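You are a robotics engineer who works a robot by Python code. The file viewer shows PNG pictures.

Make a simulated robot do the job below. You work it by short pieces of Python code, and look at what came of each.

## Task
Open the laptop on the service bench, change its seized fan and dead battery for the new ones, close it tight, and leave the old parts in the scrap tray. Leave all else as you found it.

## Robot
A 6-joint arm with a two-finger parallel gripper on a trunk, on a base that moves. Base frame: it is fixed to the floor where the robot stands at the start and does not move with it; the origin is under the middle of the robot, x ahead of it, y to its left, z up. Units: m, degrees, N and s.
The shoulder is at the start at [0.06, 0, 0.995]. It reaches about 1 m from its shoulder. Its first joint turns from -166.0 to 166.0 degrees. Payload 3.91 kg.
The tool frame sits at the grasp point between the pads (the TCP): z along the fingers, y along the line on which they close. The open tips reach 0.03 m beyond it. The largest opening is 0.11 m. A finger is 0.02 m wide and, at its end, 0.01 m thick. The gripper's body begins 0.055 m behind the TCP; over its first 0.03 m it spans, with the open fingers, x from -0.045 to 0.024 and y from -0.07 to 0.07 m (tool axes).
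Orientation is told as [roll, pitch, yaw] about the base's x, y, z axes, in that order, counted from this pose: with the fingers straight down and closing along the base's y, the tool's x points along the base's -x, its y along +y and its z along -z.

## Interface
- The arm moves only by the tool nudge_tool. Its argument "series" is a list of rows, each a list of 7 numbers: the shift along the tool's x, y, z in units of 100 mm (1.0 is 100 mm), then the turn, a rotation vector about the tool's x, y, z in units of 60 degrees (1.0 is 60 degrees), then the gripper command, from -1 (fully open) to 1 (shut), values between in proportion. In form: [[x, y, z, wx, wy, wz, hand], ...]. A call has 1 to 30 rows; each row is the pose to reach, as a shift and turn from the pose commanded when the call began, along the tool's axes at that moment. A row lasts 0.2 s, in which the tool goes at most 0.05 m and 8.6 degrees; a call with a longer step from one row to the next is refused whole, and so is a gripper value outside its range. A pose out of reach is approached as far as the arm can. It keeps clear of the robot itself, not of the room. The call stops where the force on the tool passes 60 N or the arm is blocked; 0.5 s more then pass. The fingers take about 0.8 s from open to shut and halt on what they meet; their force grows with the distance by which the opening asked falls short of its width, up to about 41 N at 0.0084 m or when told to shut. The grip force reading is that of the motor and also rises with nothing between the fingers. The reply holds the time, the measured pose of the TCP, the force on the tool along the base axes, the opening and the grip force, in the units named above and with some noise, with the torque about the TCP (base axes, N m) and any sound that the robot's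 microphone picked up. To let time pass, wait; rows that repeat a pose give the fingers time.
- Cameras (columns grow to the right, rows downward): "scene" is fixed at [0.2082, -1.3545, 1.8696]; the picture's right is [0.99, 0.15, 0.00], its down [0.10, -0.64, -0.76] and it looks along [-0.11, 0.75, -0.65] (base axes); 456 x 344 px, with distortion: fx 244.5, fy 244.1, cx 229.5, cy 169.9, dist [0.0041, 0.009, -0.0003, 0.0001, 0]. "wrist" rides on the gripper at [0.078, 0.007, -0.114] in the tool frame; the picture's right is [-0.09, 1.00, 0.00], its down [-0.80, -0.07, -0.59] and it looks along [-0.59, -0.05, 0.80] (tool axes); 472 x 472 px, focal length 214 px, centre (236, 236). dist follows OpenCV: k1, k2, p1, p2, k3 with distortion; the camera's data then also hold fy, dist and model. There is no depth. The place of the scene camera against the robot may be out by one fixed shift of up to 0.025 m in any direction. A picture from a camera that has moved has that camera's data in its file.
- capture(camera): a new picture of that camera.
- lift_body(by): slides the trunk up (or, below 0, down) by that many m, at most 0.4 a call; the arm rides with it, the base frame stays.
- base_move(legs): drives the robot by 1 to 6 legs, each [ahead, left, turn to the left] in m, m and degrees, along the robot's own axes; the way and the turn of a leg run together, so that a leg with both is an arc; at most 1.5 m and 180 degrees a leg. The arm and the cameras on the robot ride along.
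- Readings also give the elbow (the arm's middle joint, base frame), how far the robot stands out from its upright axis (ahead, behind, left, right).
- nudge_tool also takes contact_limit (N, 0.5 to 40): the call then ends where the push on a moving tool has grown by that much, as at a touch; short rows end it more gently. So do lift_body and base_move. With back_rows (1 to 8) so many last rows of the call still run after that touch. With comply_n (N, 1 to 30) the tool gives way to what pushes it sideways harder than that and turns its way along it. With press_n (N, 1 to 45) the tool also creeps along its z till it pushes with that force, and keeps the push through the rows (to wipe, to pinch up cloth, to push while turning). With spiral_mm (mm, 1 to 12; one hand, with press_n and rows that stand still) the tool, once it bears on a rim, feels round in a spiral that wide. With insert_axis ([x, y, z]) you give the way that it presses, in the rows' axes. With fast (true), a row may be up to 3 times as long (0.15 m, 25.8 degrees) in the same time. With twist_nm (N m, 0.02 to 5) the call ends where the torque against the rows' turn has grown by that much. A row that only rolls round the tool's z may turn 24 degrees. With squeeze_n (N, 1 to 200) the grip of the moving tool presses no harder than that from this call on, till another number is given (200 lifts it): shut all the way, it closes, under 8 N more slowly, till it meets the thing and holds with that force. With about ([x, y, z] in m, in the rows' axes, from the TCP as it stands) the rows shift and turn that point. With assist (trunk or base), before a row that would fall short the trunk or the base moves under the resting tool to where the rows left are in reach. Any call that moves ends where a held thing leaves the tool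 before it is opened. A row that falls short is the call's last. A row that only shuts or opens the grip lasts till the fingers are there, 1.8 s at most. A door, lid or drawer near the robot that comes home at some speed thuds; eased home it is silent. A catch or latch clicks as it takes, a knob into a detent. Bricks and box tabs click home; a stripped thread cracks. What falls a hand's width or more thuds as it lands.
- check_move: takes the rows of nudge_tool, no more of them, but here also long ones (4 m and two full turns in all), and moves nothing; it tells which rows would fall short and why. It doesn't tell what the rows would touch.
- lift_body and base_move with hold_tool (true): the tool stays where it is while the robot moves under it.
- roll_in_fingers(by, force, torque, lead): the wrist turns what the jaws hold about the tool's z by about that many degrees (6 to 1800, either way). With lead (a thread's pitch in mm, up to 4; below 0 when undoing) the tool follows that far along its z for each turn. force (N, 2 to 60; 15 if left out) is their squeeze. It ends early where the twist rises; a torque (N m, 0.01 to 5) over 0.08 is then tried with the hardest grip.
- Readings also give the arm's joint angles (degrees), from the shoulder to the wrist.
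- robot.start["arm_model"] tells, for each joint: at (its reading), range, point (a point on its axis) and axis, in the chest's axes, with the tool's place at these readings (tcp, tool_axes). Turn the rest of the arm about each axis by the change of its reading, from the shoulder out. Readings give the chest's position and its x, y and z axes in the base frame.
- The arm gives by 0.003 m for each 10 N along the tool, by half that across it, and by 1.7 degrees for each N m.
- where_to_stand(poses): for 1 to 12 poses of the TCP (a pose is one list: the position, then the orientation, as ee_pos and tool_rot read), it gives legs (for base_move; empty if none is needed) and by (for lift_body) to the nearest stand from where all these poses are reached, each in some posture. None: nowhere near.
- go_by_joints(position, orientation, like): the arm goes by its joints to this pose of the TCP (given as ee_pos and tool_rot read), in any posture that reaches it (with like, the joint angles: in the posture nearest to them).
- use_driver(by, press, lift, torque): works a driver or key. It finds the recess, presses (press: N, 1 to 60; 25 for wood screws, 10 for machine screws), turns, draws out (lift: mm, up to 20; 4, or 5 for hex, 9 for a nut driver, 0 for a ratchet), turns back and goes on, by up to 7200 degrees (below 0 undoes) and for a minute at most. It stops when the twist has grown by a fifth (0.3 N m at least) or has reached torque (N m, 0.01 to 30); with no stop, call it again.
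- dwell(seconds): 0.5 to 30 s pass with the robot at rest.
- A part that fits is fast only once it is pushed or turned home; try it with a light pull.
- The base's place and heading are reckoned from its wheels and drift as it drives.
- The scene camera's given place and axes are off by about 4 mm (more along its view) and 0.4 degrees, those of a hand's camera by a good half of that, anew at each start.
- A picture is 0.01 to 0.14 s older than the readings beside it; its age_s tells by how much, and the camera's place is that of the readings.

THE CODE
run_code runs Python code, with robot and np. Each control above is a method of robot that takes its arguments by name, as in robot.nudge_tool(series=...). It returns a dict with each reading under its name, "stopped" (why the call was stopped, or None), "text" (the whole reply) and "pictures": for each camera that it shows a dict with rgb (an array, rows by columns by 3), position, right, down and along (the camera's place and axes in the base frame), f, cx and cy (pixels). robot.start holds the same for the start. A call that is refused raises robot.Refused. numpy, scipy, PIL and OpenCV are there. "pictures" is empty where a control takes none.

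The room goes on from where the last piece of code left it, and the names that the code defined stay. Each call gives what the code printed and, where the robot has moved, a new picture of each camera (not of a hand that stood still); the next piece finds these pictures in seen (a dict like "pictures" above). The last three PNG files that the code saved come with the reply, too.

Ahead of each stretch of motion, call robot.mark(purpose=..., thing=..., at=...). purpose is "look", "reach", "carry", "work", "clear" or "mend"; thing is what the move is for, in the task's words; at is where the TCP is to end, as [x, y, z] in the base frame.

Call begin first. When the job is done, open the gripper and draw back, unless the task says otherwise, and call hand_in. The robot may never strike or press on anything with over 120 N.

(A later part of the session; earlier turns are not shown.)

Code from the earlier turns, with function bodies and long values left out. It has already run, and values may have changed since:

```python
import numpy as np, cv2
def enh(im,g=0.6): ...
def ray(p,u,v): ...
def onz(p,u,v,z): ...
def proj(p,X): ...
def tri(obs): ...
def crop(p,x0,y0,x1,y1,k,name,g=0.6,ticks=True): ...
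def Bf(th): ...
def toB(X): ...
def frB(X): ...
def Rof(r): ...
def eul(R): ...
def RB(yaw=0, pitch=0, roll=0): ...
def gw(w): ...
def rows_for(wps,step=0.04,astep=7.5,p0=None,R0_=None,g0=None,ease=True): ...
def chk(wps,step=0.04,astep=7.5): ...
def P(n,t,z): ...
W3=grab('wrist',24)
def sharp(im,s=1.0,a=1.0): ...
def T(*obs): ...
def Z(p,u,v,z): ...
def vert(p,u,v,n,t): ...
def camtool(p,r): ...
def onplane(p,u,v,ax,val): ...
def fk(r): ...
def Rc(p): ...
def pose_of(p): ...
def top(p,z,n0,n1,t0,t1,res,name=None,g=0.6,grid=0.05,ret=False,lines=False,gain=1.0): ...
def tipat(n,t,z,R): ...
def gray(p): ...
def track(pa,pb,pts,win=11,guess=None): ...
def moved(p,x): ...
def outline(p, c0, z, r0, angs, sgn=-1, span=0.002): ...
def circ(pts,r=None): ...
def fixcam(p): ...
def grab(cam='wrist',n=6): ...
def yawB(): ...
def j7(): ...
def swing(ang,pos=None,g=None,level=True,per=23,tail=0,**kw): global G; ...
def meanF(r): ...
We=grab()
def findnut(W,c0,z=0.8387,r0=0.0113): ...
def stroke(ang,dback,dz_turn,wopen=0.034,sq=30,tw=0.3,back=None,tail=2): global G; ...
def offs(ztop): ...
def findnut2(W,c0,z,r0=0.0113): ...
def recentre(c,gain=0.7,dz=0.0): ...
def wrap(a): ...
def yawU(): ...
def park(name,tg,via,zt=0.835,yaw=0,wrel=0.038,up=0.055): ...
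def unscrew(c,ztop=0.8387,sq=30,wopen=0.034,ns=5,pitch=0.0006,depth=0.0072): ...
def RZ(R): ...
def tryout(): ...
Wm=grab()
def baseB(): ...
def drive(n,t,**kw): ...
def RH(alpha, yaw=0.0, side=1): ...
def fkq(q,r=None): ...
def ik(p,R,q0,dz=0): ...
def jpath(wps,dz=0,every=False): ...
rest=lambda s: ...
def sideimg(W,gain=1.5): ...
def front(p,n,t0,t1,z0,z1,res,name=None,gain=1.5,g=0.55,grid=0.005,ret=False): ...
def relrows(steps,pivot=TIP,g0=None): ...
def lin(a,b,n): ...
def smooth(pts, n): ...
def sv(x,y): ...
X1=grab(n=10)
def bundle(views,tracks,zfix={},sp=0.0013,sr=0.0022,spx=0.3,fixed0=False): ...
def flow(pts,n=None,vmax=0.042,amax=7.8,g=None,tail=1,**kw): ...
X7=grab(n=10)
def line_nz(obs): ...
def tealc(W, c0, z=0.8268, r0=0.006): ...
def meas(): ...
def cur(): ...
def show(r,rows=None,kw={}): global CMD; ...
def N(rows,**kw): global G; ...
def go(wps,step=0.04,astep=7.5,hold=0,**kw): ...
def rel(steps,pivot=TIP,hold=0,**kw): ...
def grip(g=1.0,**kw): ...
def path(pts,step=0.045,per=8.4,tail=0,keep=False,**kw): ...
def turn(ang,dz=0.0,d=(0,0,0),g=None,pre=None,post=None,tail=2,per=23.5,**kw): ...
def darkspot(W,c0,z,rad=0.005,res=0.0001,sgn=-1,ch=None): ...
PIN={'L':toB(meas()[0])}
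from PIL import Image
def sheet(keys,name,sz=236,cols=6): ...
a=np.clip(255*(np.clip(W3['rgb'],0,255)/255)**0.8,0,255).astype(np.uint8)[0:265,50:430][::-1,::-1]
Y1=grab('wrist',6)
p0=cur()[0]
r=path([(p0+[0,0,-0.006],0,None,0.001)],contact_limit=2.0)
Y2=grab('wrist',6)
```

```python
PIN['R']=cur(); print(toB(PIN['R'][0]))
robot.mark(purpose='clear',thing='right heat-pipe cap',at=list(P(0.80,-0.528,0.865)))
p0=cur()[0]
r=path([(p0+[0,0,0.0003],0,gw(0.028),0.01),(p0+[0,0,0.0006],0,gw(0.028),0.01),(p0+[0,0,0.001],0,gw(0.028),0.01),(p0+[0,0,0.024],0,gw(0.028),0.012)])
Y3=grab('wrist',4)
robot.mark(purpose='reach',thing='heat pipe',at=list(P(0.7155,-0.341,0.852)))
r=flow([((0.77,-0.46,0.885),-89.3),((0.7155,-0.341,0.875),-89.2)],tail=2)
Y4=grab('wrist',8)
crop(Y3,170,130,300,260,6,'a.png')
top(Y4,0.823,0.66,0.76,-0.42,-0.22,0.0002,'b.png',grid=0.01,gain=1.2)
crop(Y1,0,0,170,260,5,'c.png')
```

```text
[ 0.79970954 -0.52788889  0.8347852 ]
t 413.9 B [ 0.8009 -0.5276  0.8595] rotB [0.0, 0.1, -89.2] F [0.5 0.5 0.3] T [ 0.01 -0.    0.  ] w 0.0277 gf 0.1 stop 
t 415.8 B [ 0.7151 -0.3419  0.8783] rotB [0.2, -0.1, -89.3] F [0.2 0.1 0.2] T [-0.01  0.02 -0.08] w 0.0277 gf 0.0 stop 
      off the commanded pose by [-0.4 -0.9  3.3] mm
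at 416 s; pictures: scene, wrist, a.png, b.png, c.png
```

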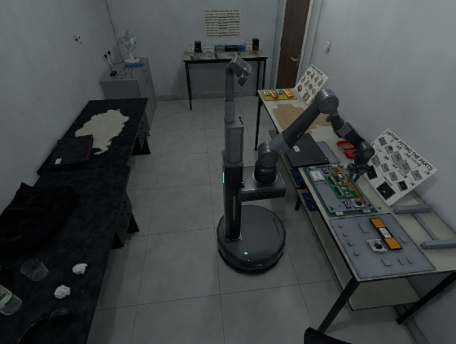

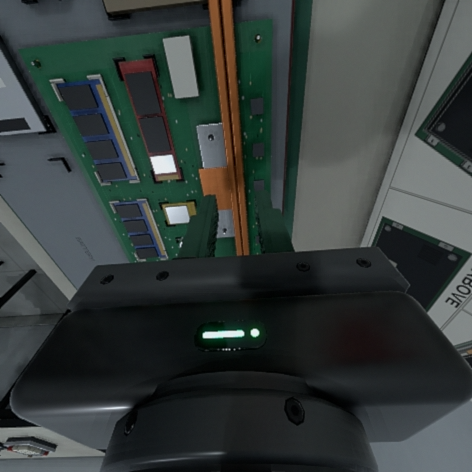

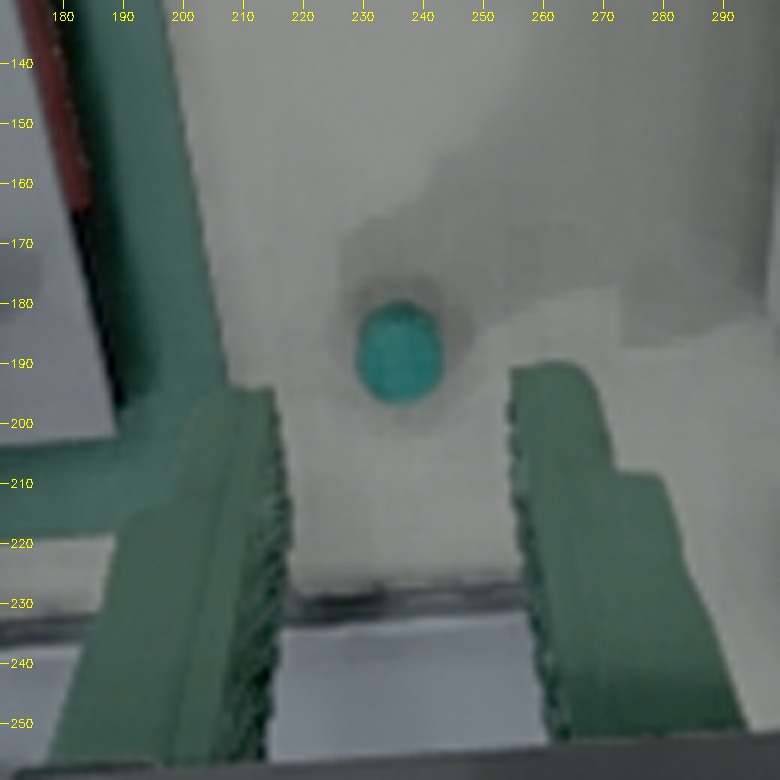

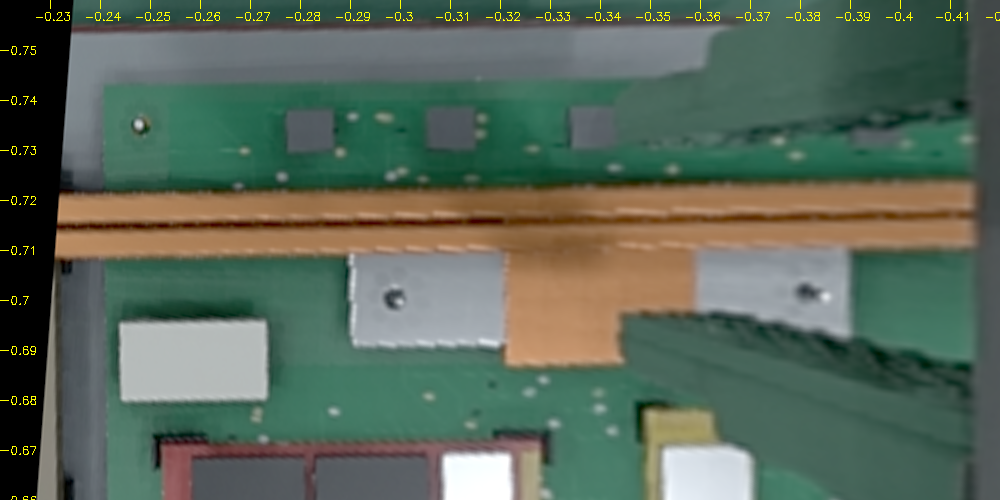

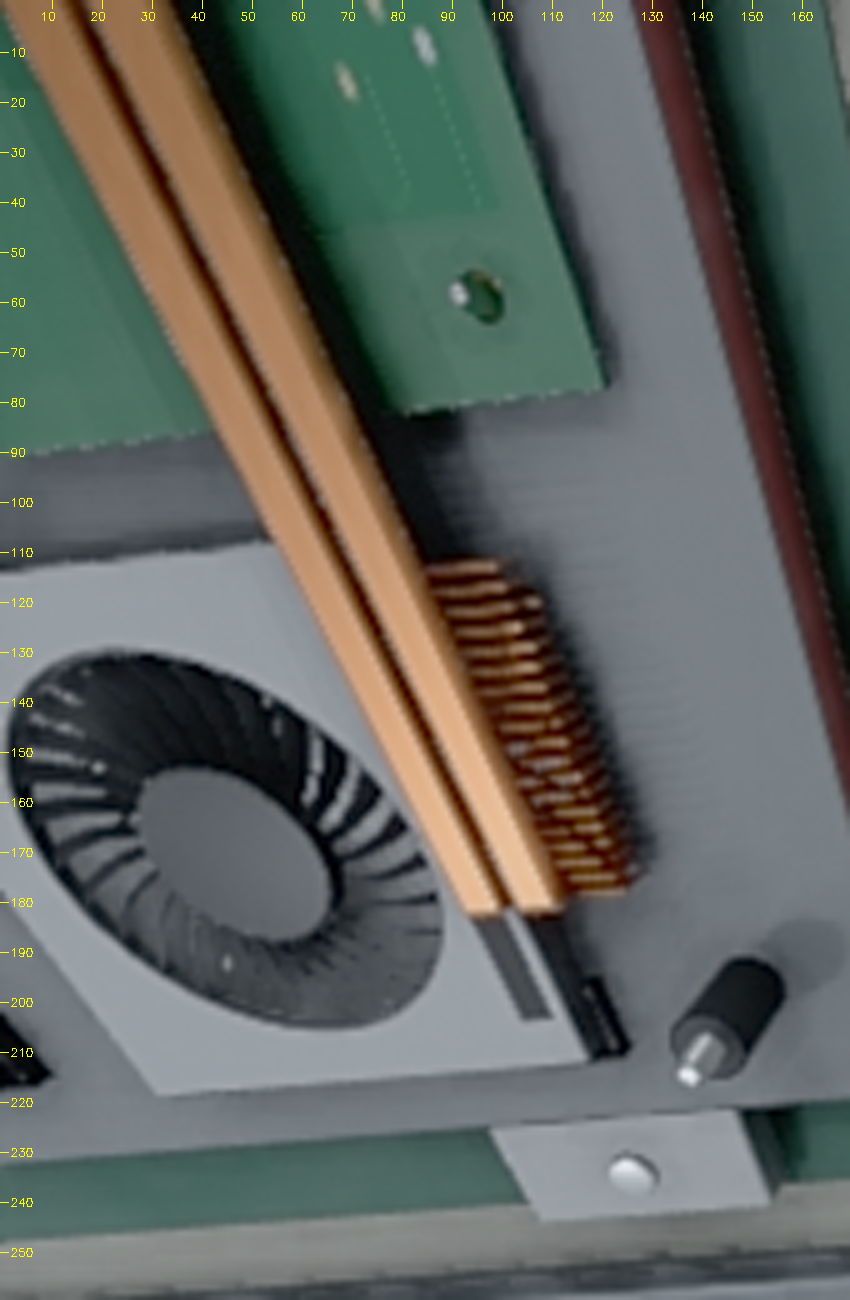

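```python
r=path([(P(0.7165,-0.3422,0.860),0,None,0.01)])
r=path([(P(0.7165,-0.3422,0.847),0,None,0.002)],contact_limit=2.5)
print(r['stopped'],meanF(r))
Y5=grab('wrist',8)
crop(Y5,170,90,300,260,6,'a.png')
top(Y5,0.823,0.66,0.76,-0.42,-0.22,0.0002,'b.png',grid=0.01,gain=1.2)
print(toB(meas()[0]))
```

```text
t 416.5 B [ 0.7158 -0.3421  0.8602] rotB [-0.0, 0.0, -89.2] F [-0.3  0.1  0.2] T [ 0.03 -0.01 -0.02] w 0.0277 gf 0.0 stop 
t 418.2 B [ 0.7161 -0.3429  0.8511] rotB [0.1, 0.1, -89.1] F [ 0.   0.  -0.1] T [ 0.02 -0.05  0.01] w 0.0277 gf 0.1 stop stopped in row 6: the force on the tool changed by as much a
stopped in row 6: the force on the tool changed by as much as was asked; the commanded pose now lies on the row's line, as far along as the tool got [ 0.   0.  -0.1]
[ 0.71612014 -0.34291356  0.85111988]
at 418 s; pictures: scene, wrist, a.png, b.png
```

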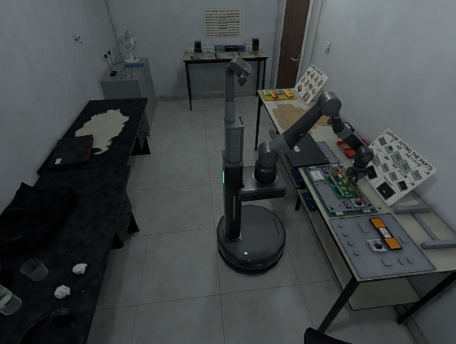

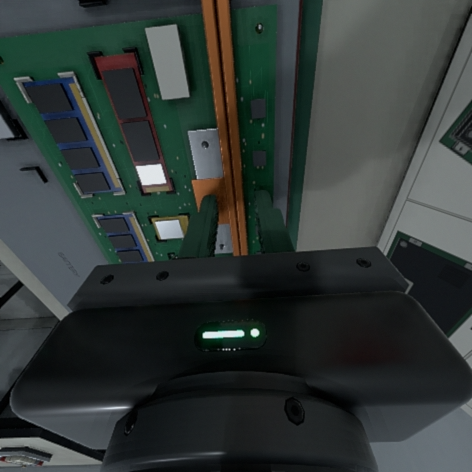

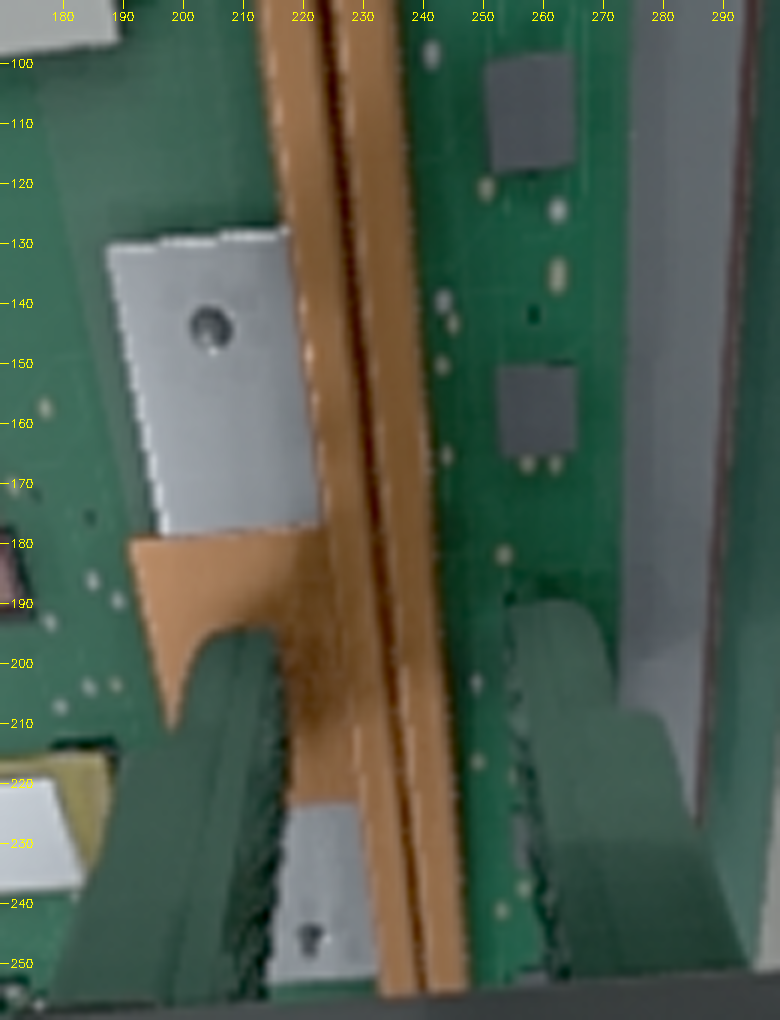

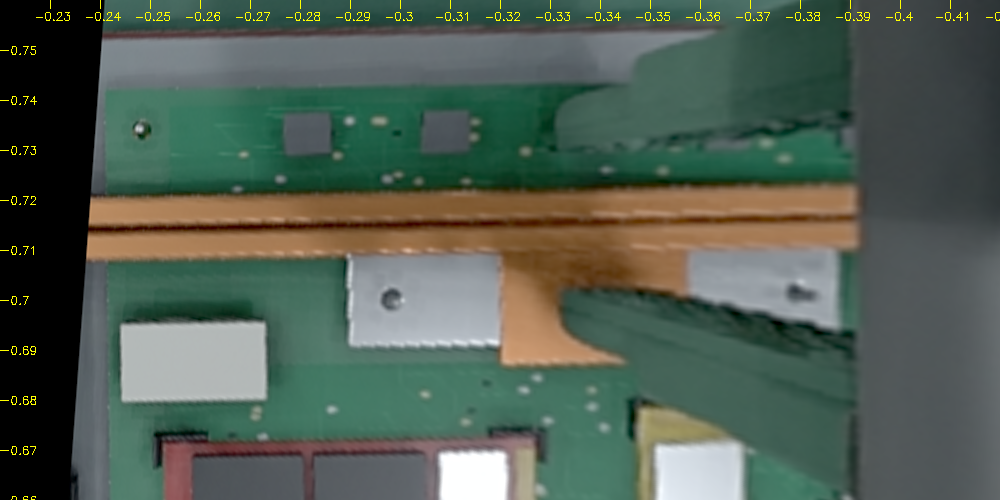

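```python
r=grip(1.0,squeeze_n=40)
HP0=grab('wrist',10); HPpose=meas(); print(toB(HPpose[0]))
robot.mark(purpose='carry',thing='heat pipe',at=list(P(0.815,-0.335,0.842)))
p0=cur()[0]
r=path([(p0+[0,0,0.010],0,None,0.0025),(p0+[0,0,0.022],0,None,0.006)],contact_limit=8)
print(r['stopped'],meanF(r))
HP1=grab('wrist',10)
crop(HP0,170,0,300,260,4,'a.png'); crop(HP1,170,0,300,260,4,'b.png')
```

```text
t 419.0 B [ 0.7168 -0.3417  0.8508] rotB [-0.0, 0.0, -89.2] F [-0.6  0.1  0.1] T [0.01 0.04 0.02] w 0.012 gf 40.6 stop 
[ 0.71684883 -0.34166398  0.85075361]
t 420.7 B [ 0.7168 -0.3425  0.874 ] rotB [0.1, 0.0, -89.2] F [ 0.2  0.9 -1. ] T [0.03 0.   0.01] w 0.012 gf 40.9 stop 
None [ 0.2442964   0.86620971 -1.        ]
at 421 s; pictures: scene, wrist, a.png, b.png
```

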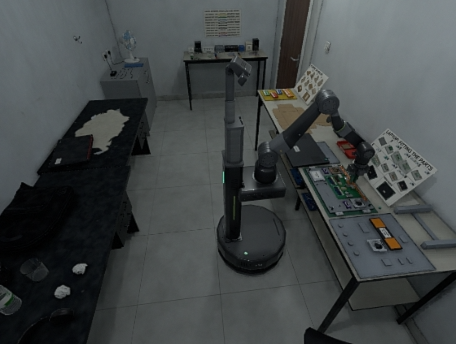

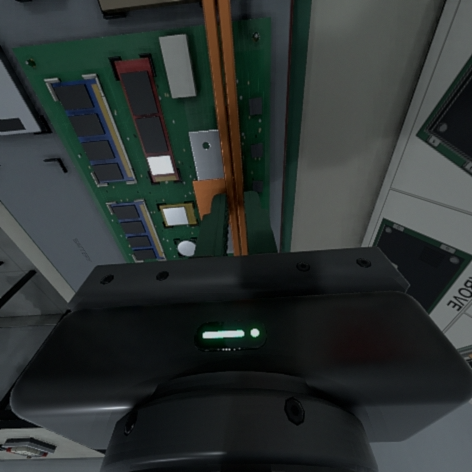

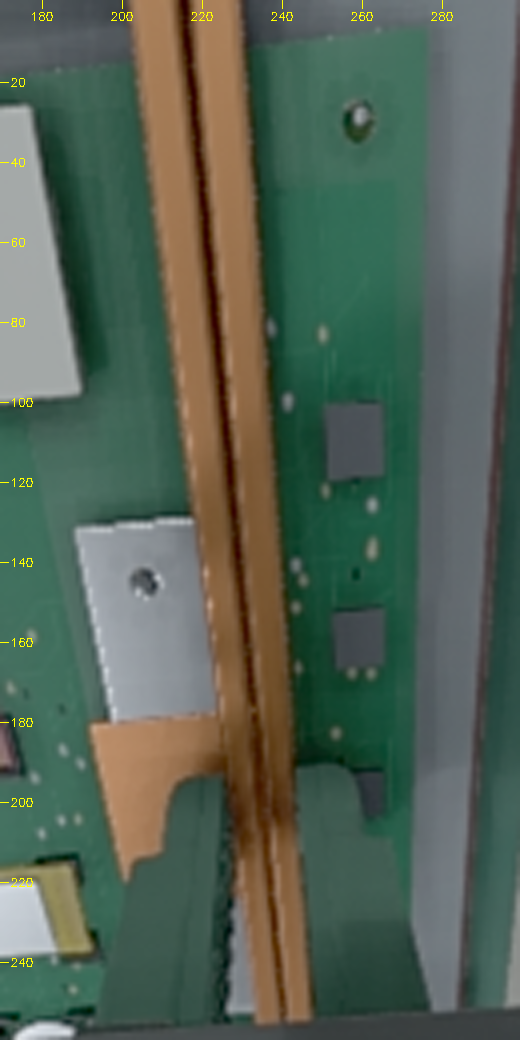

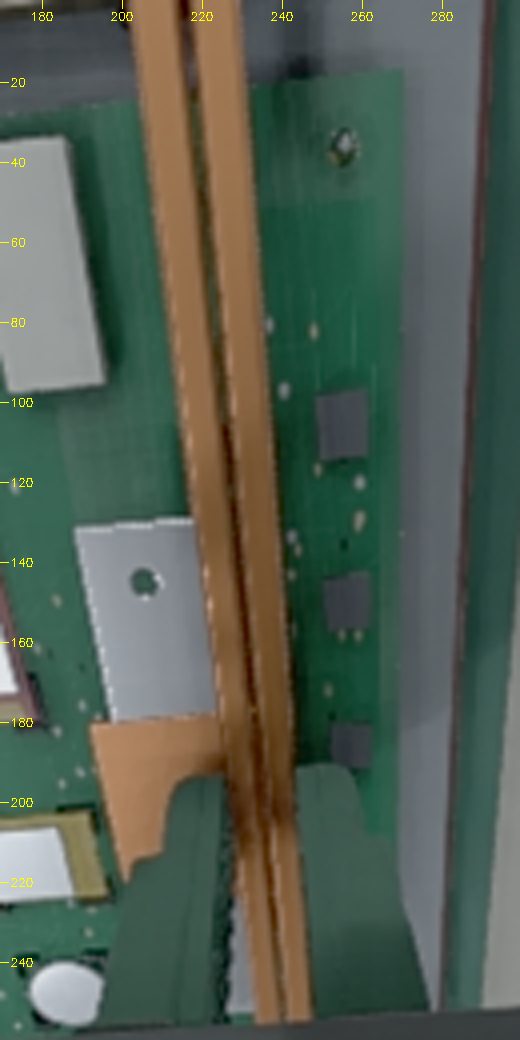

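```python
r=flow([((0.745,-0.342,0.886),-89.2),((0.80,-0.342,0.878),-89.2),((0.815,-0.342,0.850),-89.2)],tail=0)
r=path([(P(0.815,-0.342,0.832),0,None,0.0025)],contact_limit=2.0)
print(r['stopped'],meanF(r))
HP2=grab('wrist',10); HPpark=meas(); print(toB(HPpark[0]))
crop(HP2,130,0,340,260,4,'a.png')
```

```text
t 422.0 B [ 0.8146 -0.3413  0.85  ] rotB [0.0, 0.0, -89.1] F [-0.3 -0.3 -1.3] T [-0.03 -0.02 -0.01] w 0.012 gf 41.2 stop 
t 424.1 B [ 0.8141 -0.3409  0.8352] rotB [0.0, 0.1, -89.3] F [ 0.2 -0.7  0.1] T [ 0.04  0.01 -0.01] w 0.012 gf 41.2 stop stopped in row 8: the force on the tool changed by as much a
stopped in row 8: the force on the tool changed by as much as was asked; the commanded pose now lies on the row's line, as far along as the tool got [ 0.22211782 -0.68604932  0.1       ]
[ 0.81412036 -0.34090559  0.83523643]
at 424 s; pictures: scene, wrist, a.png
```

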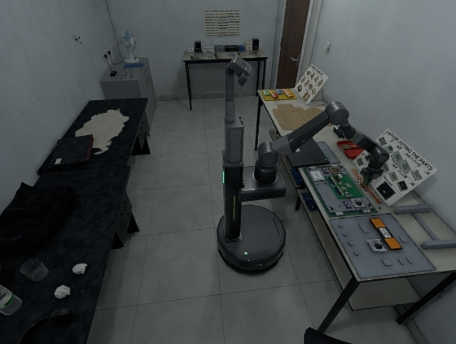

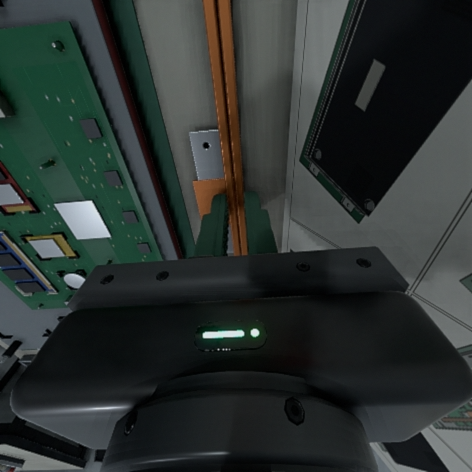

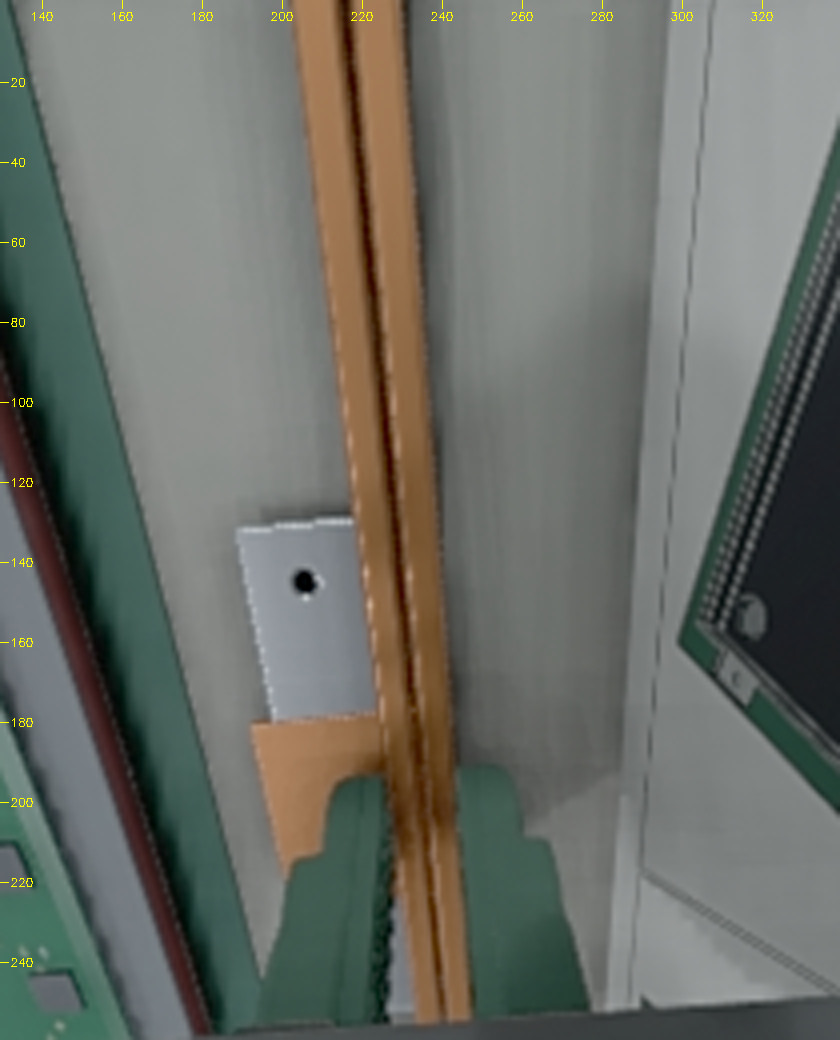

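```python
robot.mark(purpose='clear',thing='heat pipe',at=list(P(0.814,-0.341,0.86)))
p0=cur()[0]
r=path([(p0+[0,0,0.0003],0,gw(0.026),0.01),(p0+[0,0,0.0006],0,gw(0.026),0.01),(p0+[0,0,0.001],0,gw(0.026),0.01),(p0+[0,0,0.02],0,gw(0.026),0.01)])
HP3=grab('wrist',6)
robot.mark(purpose='reach',thing='seized fan',at=list(P(0.682,-0.198,0.844)))
r=flow([((0.775,-0.30,0.885),-89.2),((0.682,-0.198,0.880),-89.2)],g=gw(0.078),tail=2)
F1=grab('wrist',8)
top(HP3,0.807,0.76,0.86,-0.42,-0.22,0.0003,'a.png',grid=0.01,gain=1.2)
top(F1,0.819,0.60,0.77,-0.28,-0.12,0.0002,'b.png',grid=0.01,gain=1.2)
top(HP2,0.807,0.76,0.86,-0.42,-0.22,0.0003,'c.png',grid=0.01,gain=1.2)
```

```text
t 425.6 B [ 0.8144 -0.341   0.8557] rotB [-0.1, -0.5, -89.2] F [ 0.2 -0.3 -0.4] T [ 0.01  0.01 -0.02] w 0.0261 gf 0.1 stop 
t 427.8 B [ 0.6805 -0.1995  0.8796] rotB [0.1, -0.5, -89.3] F [-0.   0.1 -0.2] T [0.01 0.01 0.  ] w 0.0778 gf 0.0 stop 
      off the commanded pose by [-1.5 -1.5 -0.4] mm
at 428 s; pictures: scene, wrist, a.png, b.png, c.png
```

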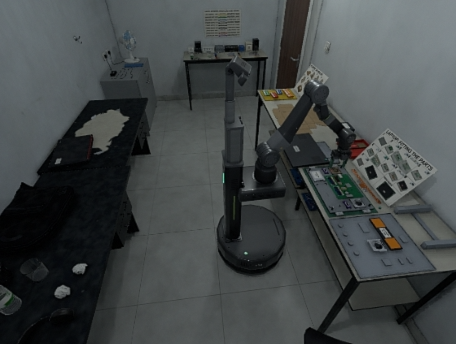

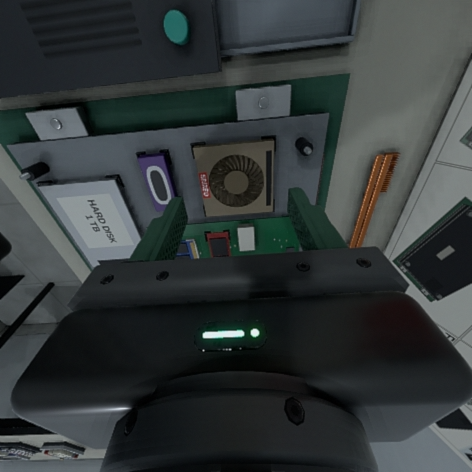

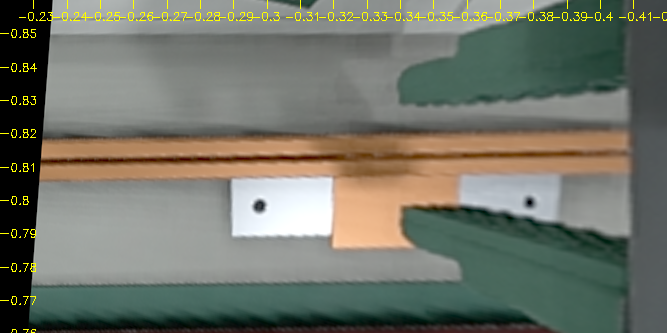

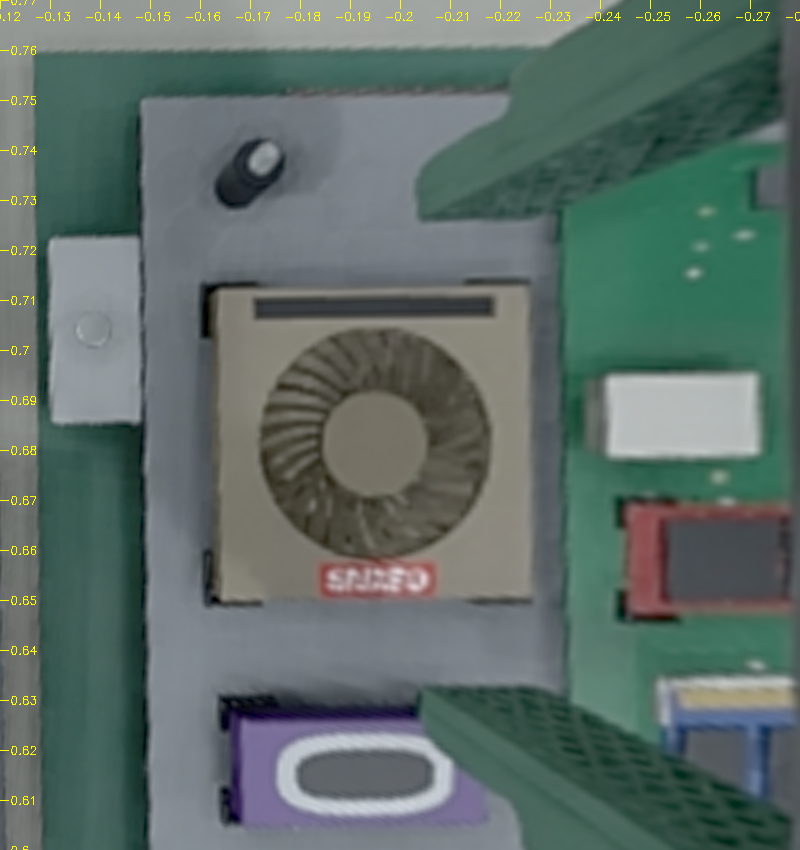

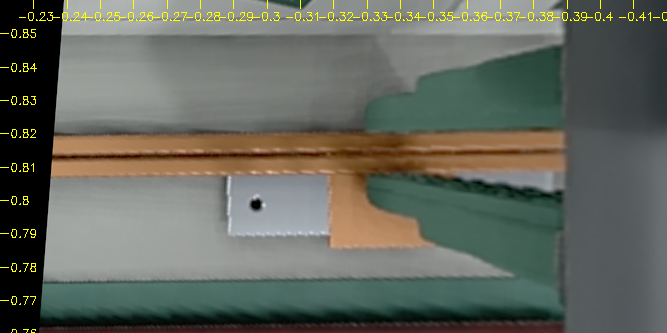

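```python
r=path([(P(0.6812,-0.1958,0.856),0,gw(0.074),0.012)])
r=path([(P(0.6812,-0.1958,0.8438),0,None,0.003)],contact_limit=3)
print(r['stopped'],meanF(r))
F2=grab('wrist',8)
r=grip(1.0,squeeze_n=25)
print(meanF(r))
F3=grab('wrist',10); FANpose=meas(); print(toB(FANpose[0]))
top(F3,0.819,0.62,0.75,-0.26,-0.13,0.00015,'b.png',grid=0.01,gain=1.2)
```

```text
t 429.1 B [ 0.6812 -0.1972  0.8565] rotB [-0.1, -0.5, -89.4] F [-0.6  0.6  0.2] T [-0.01  0.03  0.  ] w 0.0737 gf 0.1 stop 
      off the commanded pose by [-0.  -1.4  0.5] mm
t 430.6 B [ 0.6807 -0.1983  0.8442] rotB [-0.0, -0.5, -89.3] F [ 0.5 -0.   0.4] T [-0.01 -0.03 -0.03] w 0.0737 gf 0.0 stop 
      off the commanded pose by [-0.3 -1.5  0.2] mm
None [ 0.50837166 -0.0394747   0.4       ]
t 431.6 B [ 0.681  -0.1979  0.8444] rotB [-0.1, -0.5, -89.4] F [-0.5 -0.1  0.3] T [-0.   -0.05 -0.01] w 0.0635 gf 22.7 stop 
[-0.48443027 -0.13351897  0.29      ]
[ 0.68096345 -0.19793176  0.84440765]
at 432 s; pictures: scene, wrist, b.png
```

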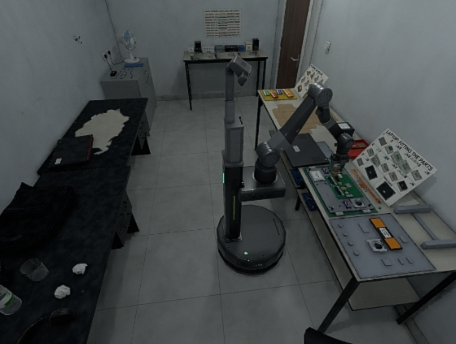

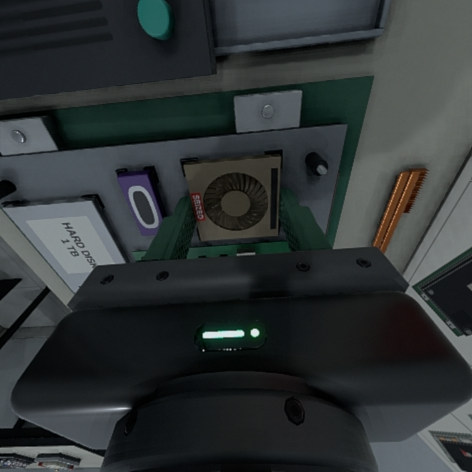

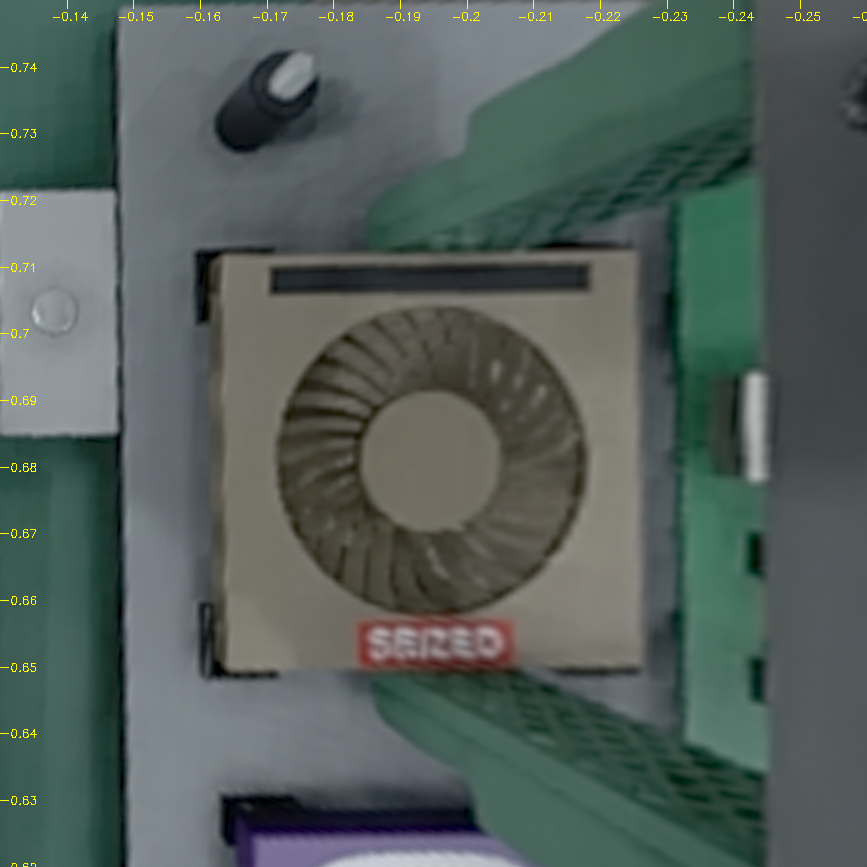

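```python
robot.mark(purpose='carry',thing='seized fan',at=list(P(0.915,-0.012,0.836)))
p0=cur()[0]
r=path([(p0+[0,0,0.008],0,None,0.003),(p0+[0,0,0.022],0,None,0.007)],contact_limit=15)
print(r['stopped'],meanF(r),r['text'][-200:])
F4=grab('wrist',6)
if not r['stopped']:
    r=flow([((0.70,-0.165,0.895),-89.2),((0.79,-0.04,0.898),-89.2),((0.915,-0.012,0.875),-89.2)],tail=1)
F5=grab('wrist',6)
top(F4,0.8135,0.62,0.75,-0.26,-0.13,0.0002,'a.png',grid=0.01,gain=1.2)
top(F5,0.803,0.82,1.06,-0.09,0.14,0.0003,'b.png',grid=0.02,gain=1.2)
```

```text
t 433.1 B [ 0.6817 -0.1975  0.8656] rotB [-0.1, -0.0, -88.7] F [-0.2  0.1 -1.1] T [ 0.02  0.01 -0.02] w 0.0635 gf 22.4 stop 
None [-0.19249105  0.05428809 -1.1       ] ding: [0.1944, -0.1507, 17.9]
stands out: [0.594, 0.28, 0.28, 0.28]
chest position: [0.1934, -0.1516, 0.9936]
chest axes: [[0.9519, 0.3064, -0.0012], [-0.3064, 0.9519, -0.0001], [0.0011, 0.0004, 1.0]]
t 435.6 B [ 0.9168 -0.0132  0.875 ] rotB [0.1, -0.1, -89.2] F [-0.6 -0.6 -0.4] T [ 0.    0.   -0.01] w 0.0635 gf 23.4 stop 
      off the commanded pose by [ 1.8 -1.2 -0. ] mm
at 436 s; pictures: scene, wrist, a.png, b.png
```

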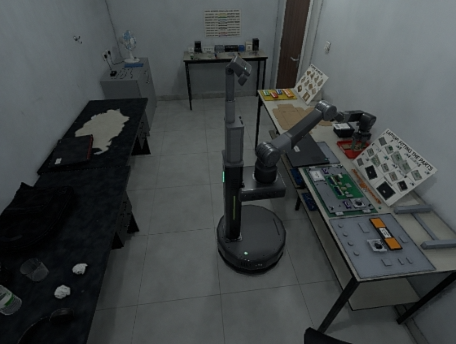

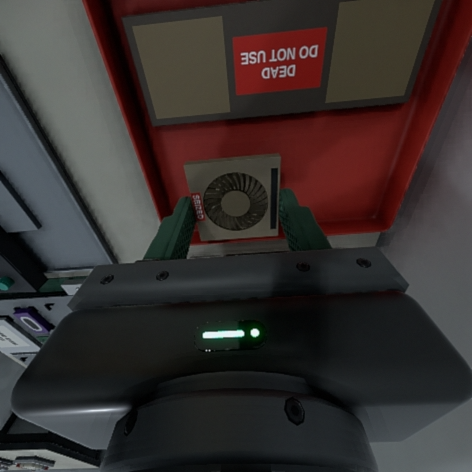

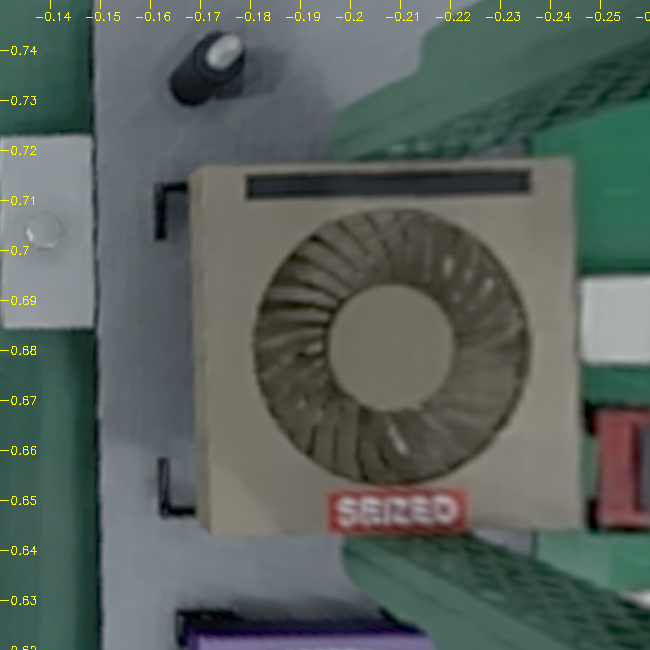

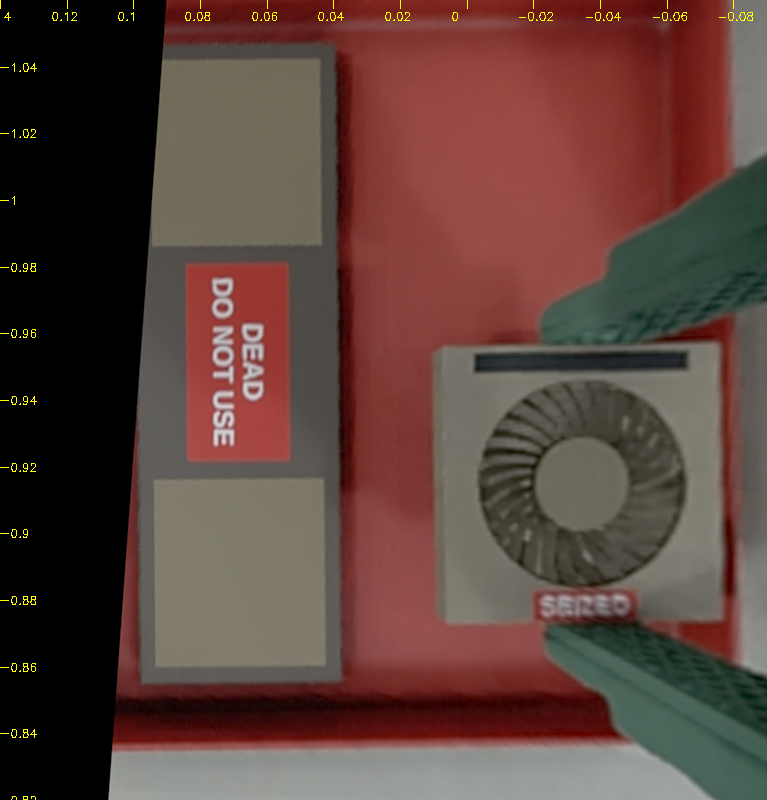

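```python
r=path([(P(0.915,-0.011,0.846),0,None,0.012)])
r=path([(P(0.915,-0.011,0.830),0,None,0.003)],contact_limit=2.0)
print(r['stopped'],meanF(r))
S=grab('scene',12)
top(S,0.81,0.45,0.85,-0.95,-0.52,0.0006,'a.png',grid=0.05,gain=1.4)
top(We,0.81,0.50,0.85,-0.90,-0.52,0.0005,'b.png',grid=0.02,gain=1.3)
top(Wm,0.81,0.45,0.80,-0.95,-0.55,0.0005,'c.png',grid=0.02,gain=1.3)
```

```text
t 436.6 B [ 0.9163 -0.011   0.8454] rotB [0.2, -0.2, -89.1] F [-0.2  0.5  0.1] T [ 0.    0.   -0.03] w 0.0635 gf 22.6 stop 
t 438.4 B [ 0.9139 -0.0091  0.835 ] rotB [0.2, -0.1, -89.2] F [0.1 0.1 0.8] T [ 0.01  0.03 -0.03] w 0.0635 gf 23.0 stop stopped in row 6: the force on the tool changed by as much a
stopped in row 6: the force on the tool changed by as much as was asked; the commanded pose now lies on the row's line, as far along as the tool got [0.12338957 0.06910148 0.8       ]
at 438 s; pictures: scene, wrist, a.png, b.png, c.png
```

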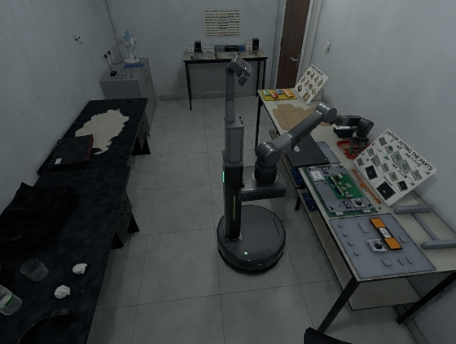

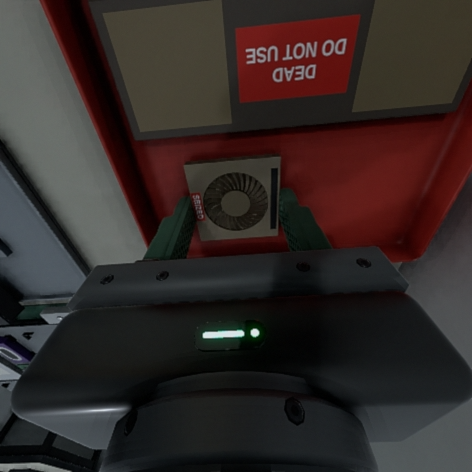

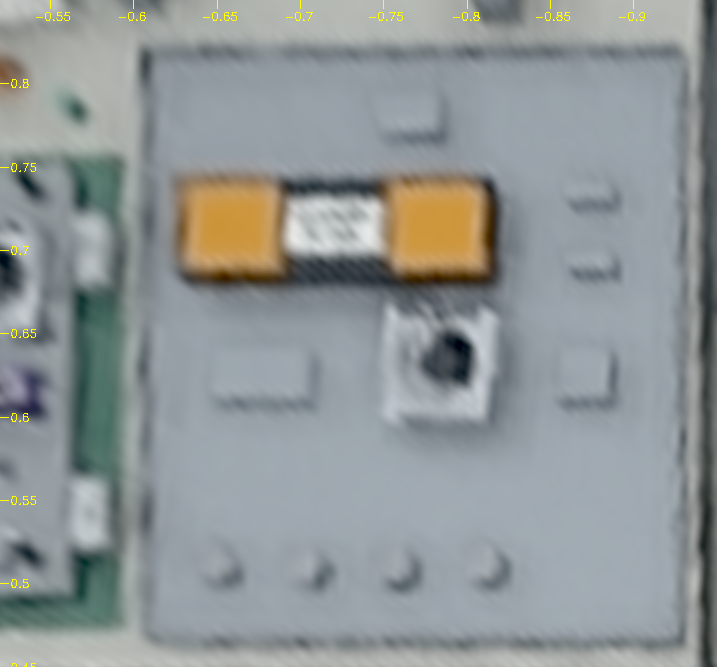

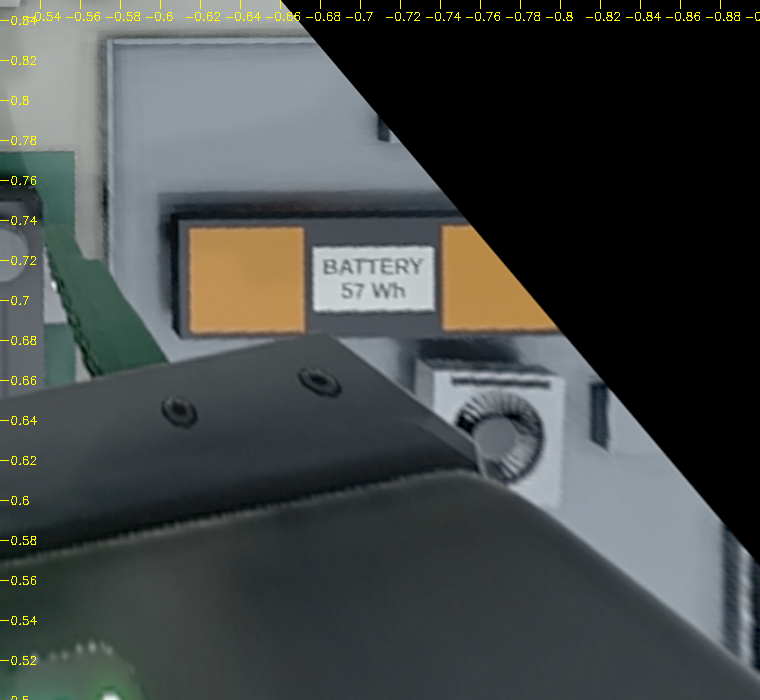

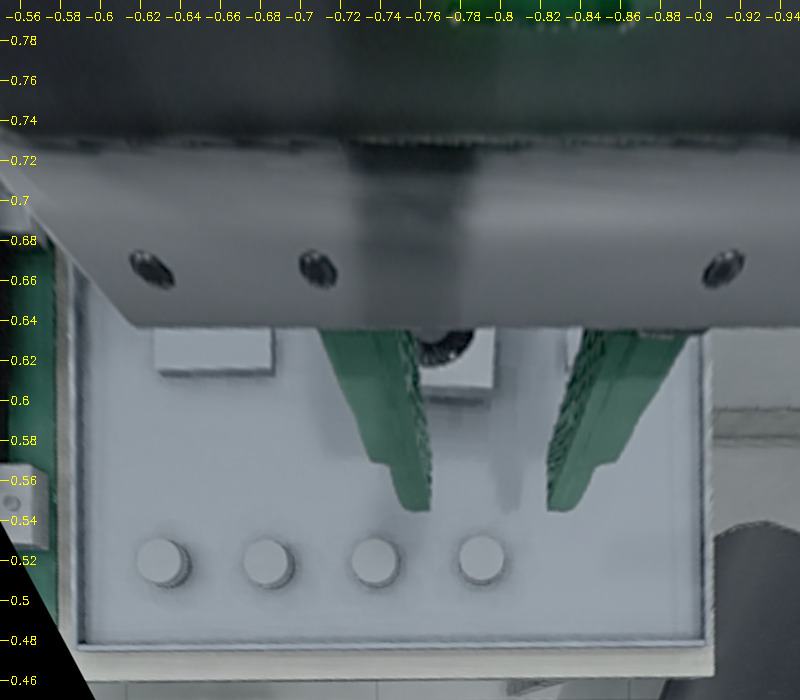

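```python
robot.mark(purpose='clear',thing='seized fan',at=list(P(0.914,-0.01,0.88)))
p0=cur()[0]
r=path([(p0+[0,0,0.0004],0,gw(0.074),0.01),(p0+[0,0,0.0008],0,gw(0.074),0.01),(p0+[0,0,0.0015],0,gw(0.074),0.01),(p0+[0,0,0.012],0,gw(0.074),0.012),(p0+[0,0,0.035],0,gw(0.074),0.025)])
F6=grab('wrist',3)
robot.mark(purpose='reach',thing='new fan',at=list(P(0.641,-0.757,0.845)))
r=flow([((0.86,-0.025,0.905),-89.2),((0.74,-0.13,0.93),-89.3),((0.66,-0.45,0.93),-89.6),((0.641,-0.72,0.905),-90),((0.641,-0.757,0.882),-90)],tail=2,g=gw(0.071))
F7=grab('wrist',8)
top(F6,0.809,0.82,1.06,-0.09,0.14,0.0005,'a.png',grid=0.02,gain=1.2)
top(F7,0.815,0.58,0.77,-0.82,-0.66,0.0002,'b.png',grid=0.01,gain=1.2)
```

```text
t 439.8 B [ 0.9156 -0.0105  0.8721] rotB [0.1, -0.1, -89.2] F [-0.1 -0.6  0.2] T [-0.02  0.03 -0.03] w 0.0738 gf 0.1 stop 
      off the commanded pose by [ 1.6 -1.4  2.1] mm
t 445.2 B [ 0.645  -0.7594  0.8789] rotB [0.0, 0.1, -89.6] F [ 0.3 -0.1 -0.1] T [ 0.01 -0.   -0.04] w 0.0711 gf 0.1 stop 
      off the commanded pose by [ 4.  -2.4 -3.1] mm
at 445 s; pictures: scene, wrist, a.png, b.png
```

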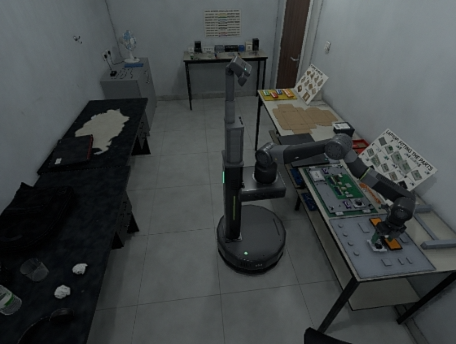

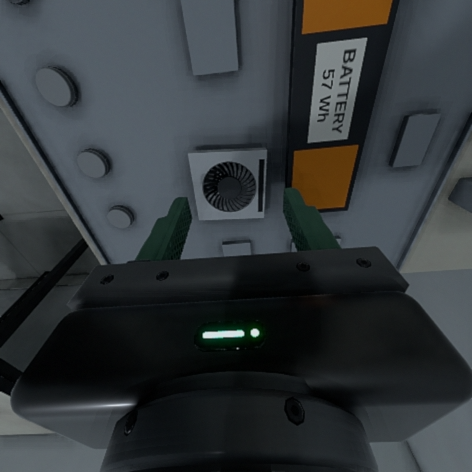

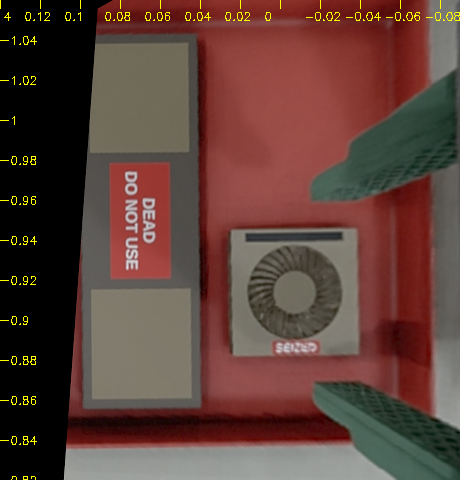

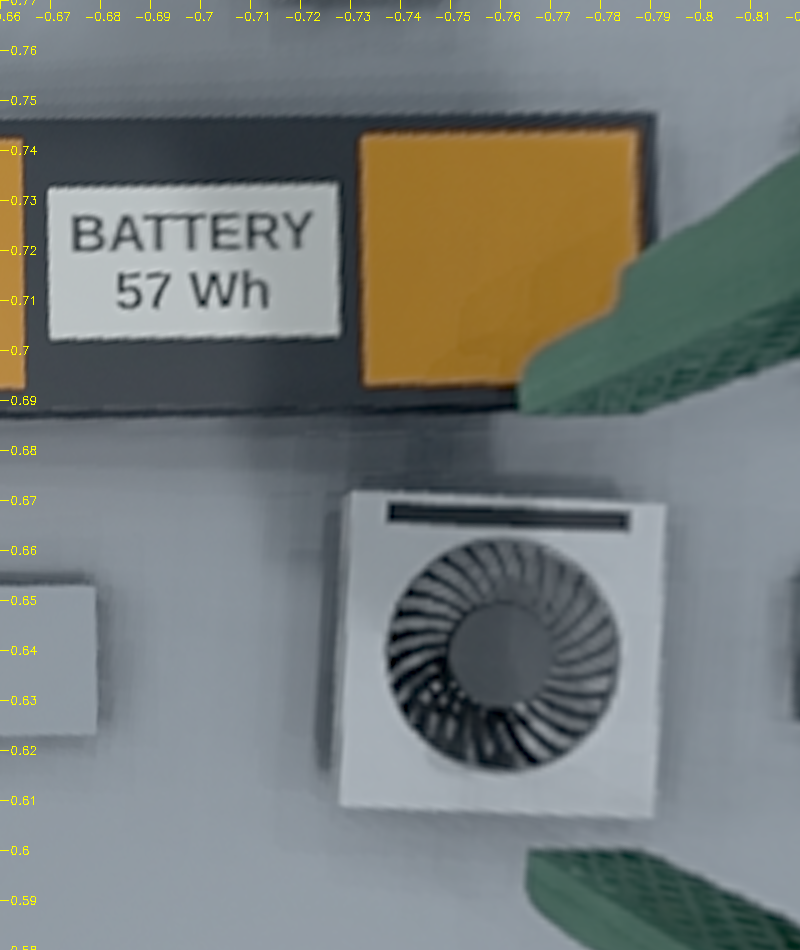

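```python
from scipy.ndimage import map_coordinates, gaussian_filter1d
def proj(W,pts):
    d=pts-np.array(W['position']); x=d@np.array(W['right']); y=d@np.array(W['down']); z=d@np.array(W['along'])
    return W['cx']+W['f']*x/z, W['cy']+W['f']*y/z
def PB_(n,t,z):
    n,t,z=np.broadcast_arrays(n,t,z); c,s=np.cos(np.radians(15.75)),np.sin(np.radians(15.75))
    return np.stack([c*n-s*t,s*n+c*t,z],-1)
print(PB_(0.6,-0.3,0.8),P(0.6,-0.3,0.8))
```

```text
[ 0.65890528 -0.1258723   0.8       ] [ 0.65890528 -0.1258723   0.8       ]
at 445 s; pictures: none, as the robot has not moved
```

```python
dy=-92.35-yawB()
r=path([(P(0.6392,-0.7615,0.862),dy,None,0.012),(P(0.6392,-0.7615,0.853),dy,None,0.004)],tail=1)
F8=grab('wrist',8)
top(F8,0.8137,0.59,0.70,-0.81,-0.70,0.00015,'b.png',grid=0.01,gain=1.2)
```

```text
t 446.5 B [ 0.6433 -0.764   0.8502] rotB [-0.2, 0.3, -92.1] F [-0.4  0.4  0.2] T [-0.01 -0.02  0.03] w 0.0711 gf 0.0 stop 
      off the commanded pose by [ 2.4 -1.5 -1.7] mm
Traceback (most recent call last):
  File "code107", line 4, in <module>
    top(F8,0.8137,0.59,0.70,-0.81,-0.70,0.00015,'b.png',grid=0.01,gain=1.2)
    ~~~^^^^^^^^^^^^^^^^^^^^^^^^^^^^^^^^^^^^^^^^^^^^^^^^^^^^^^^^^^^^^^^^^^^^
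  File "code17", line 22, in top
    uv=(proj(p,X)-0.5).astype(np.float32)
        ~~~~~~~~~^~~~
TypeError: unsupported operand type(s) for -: 'tuple' and 'float'
at 447 s; pictures: scene, wrist
```

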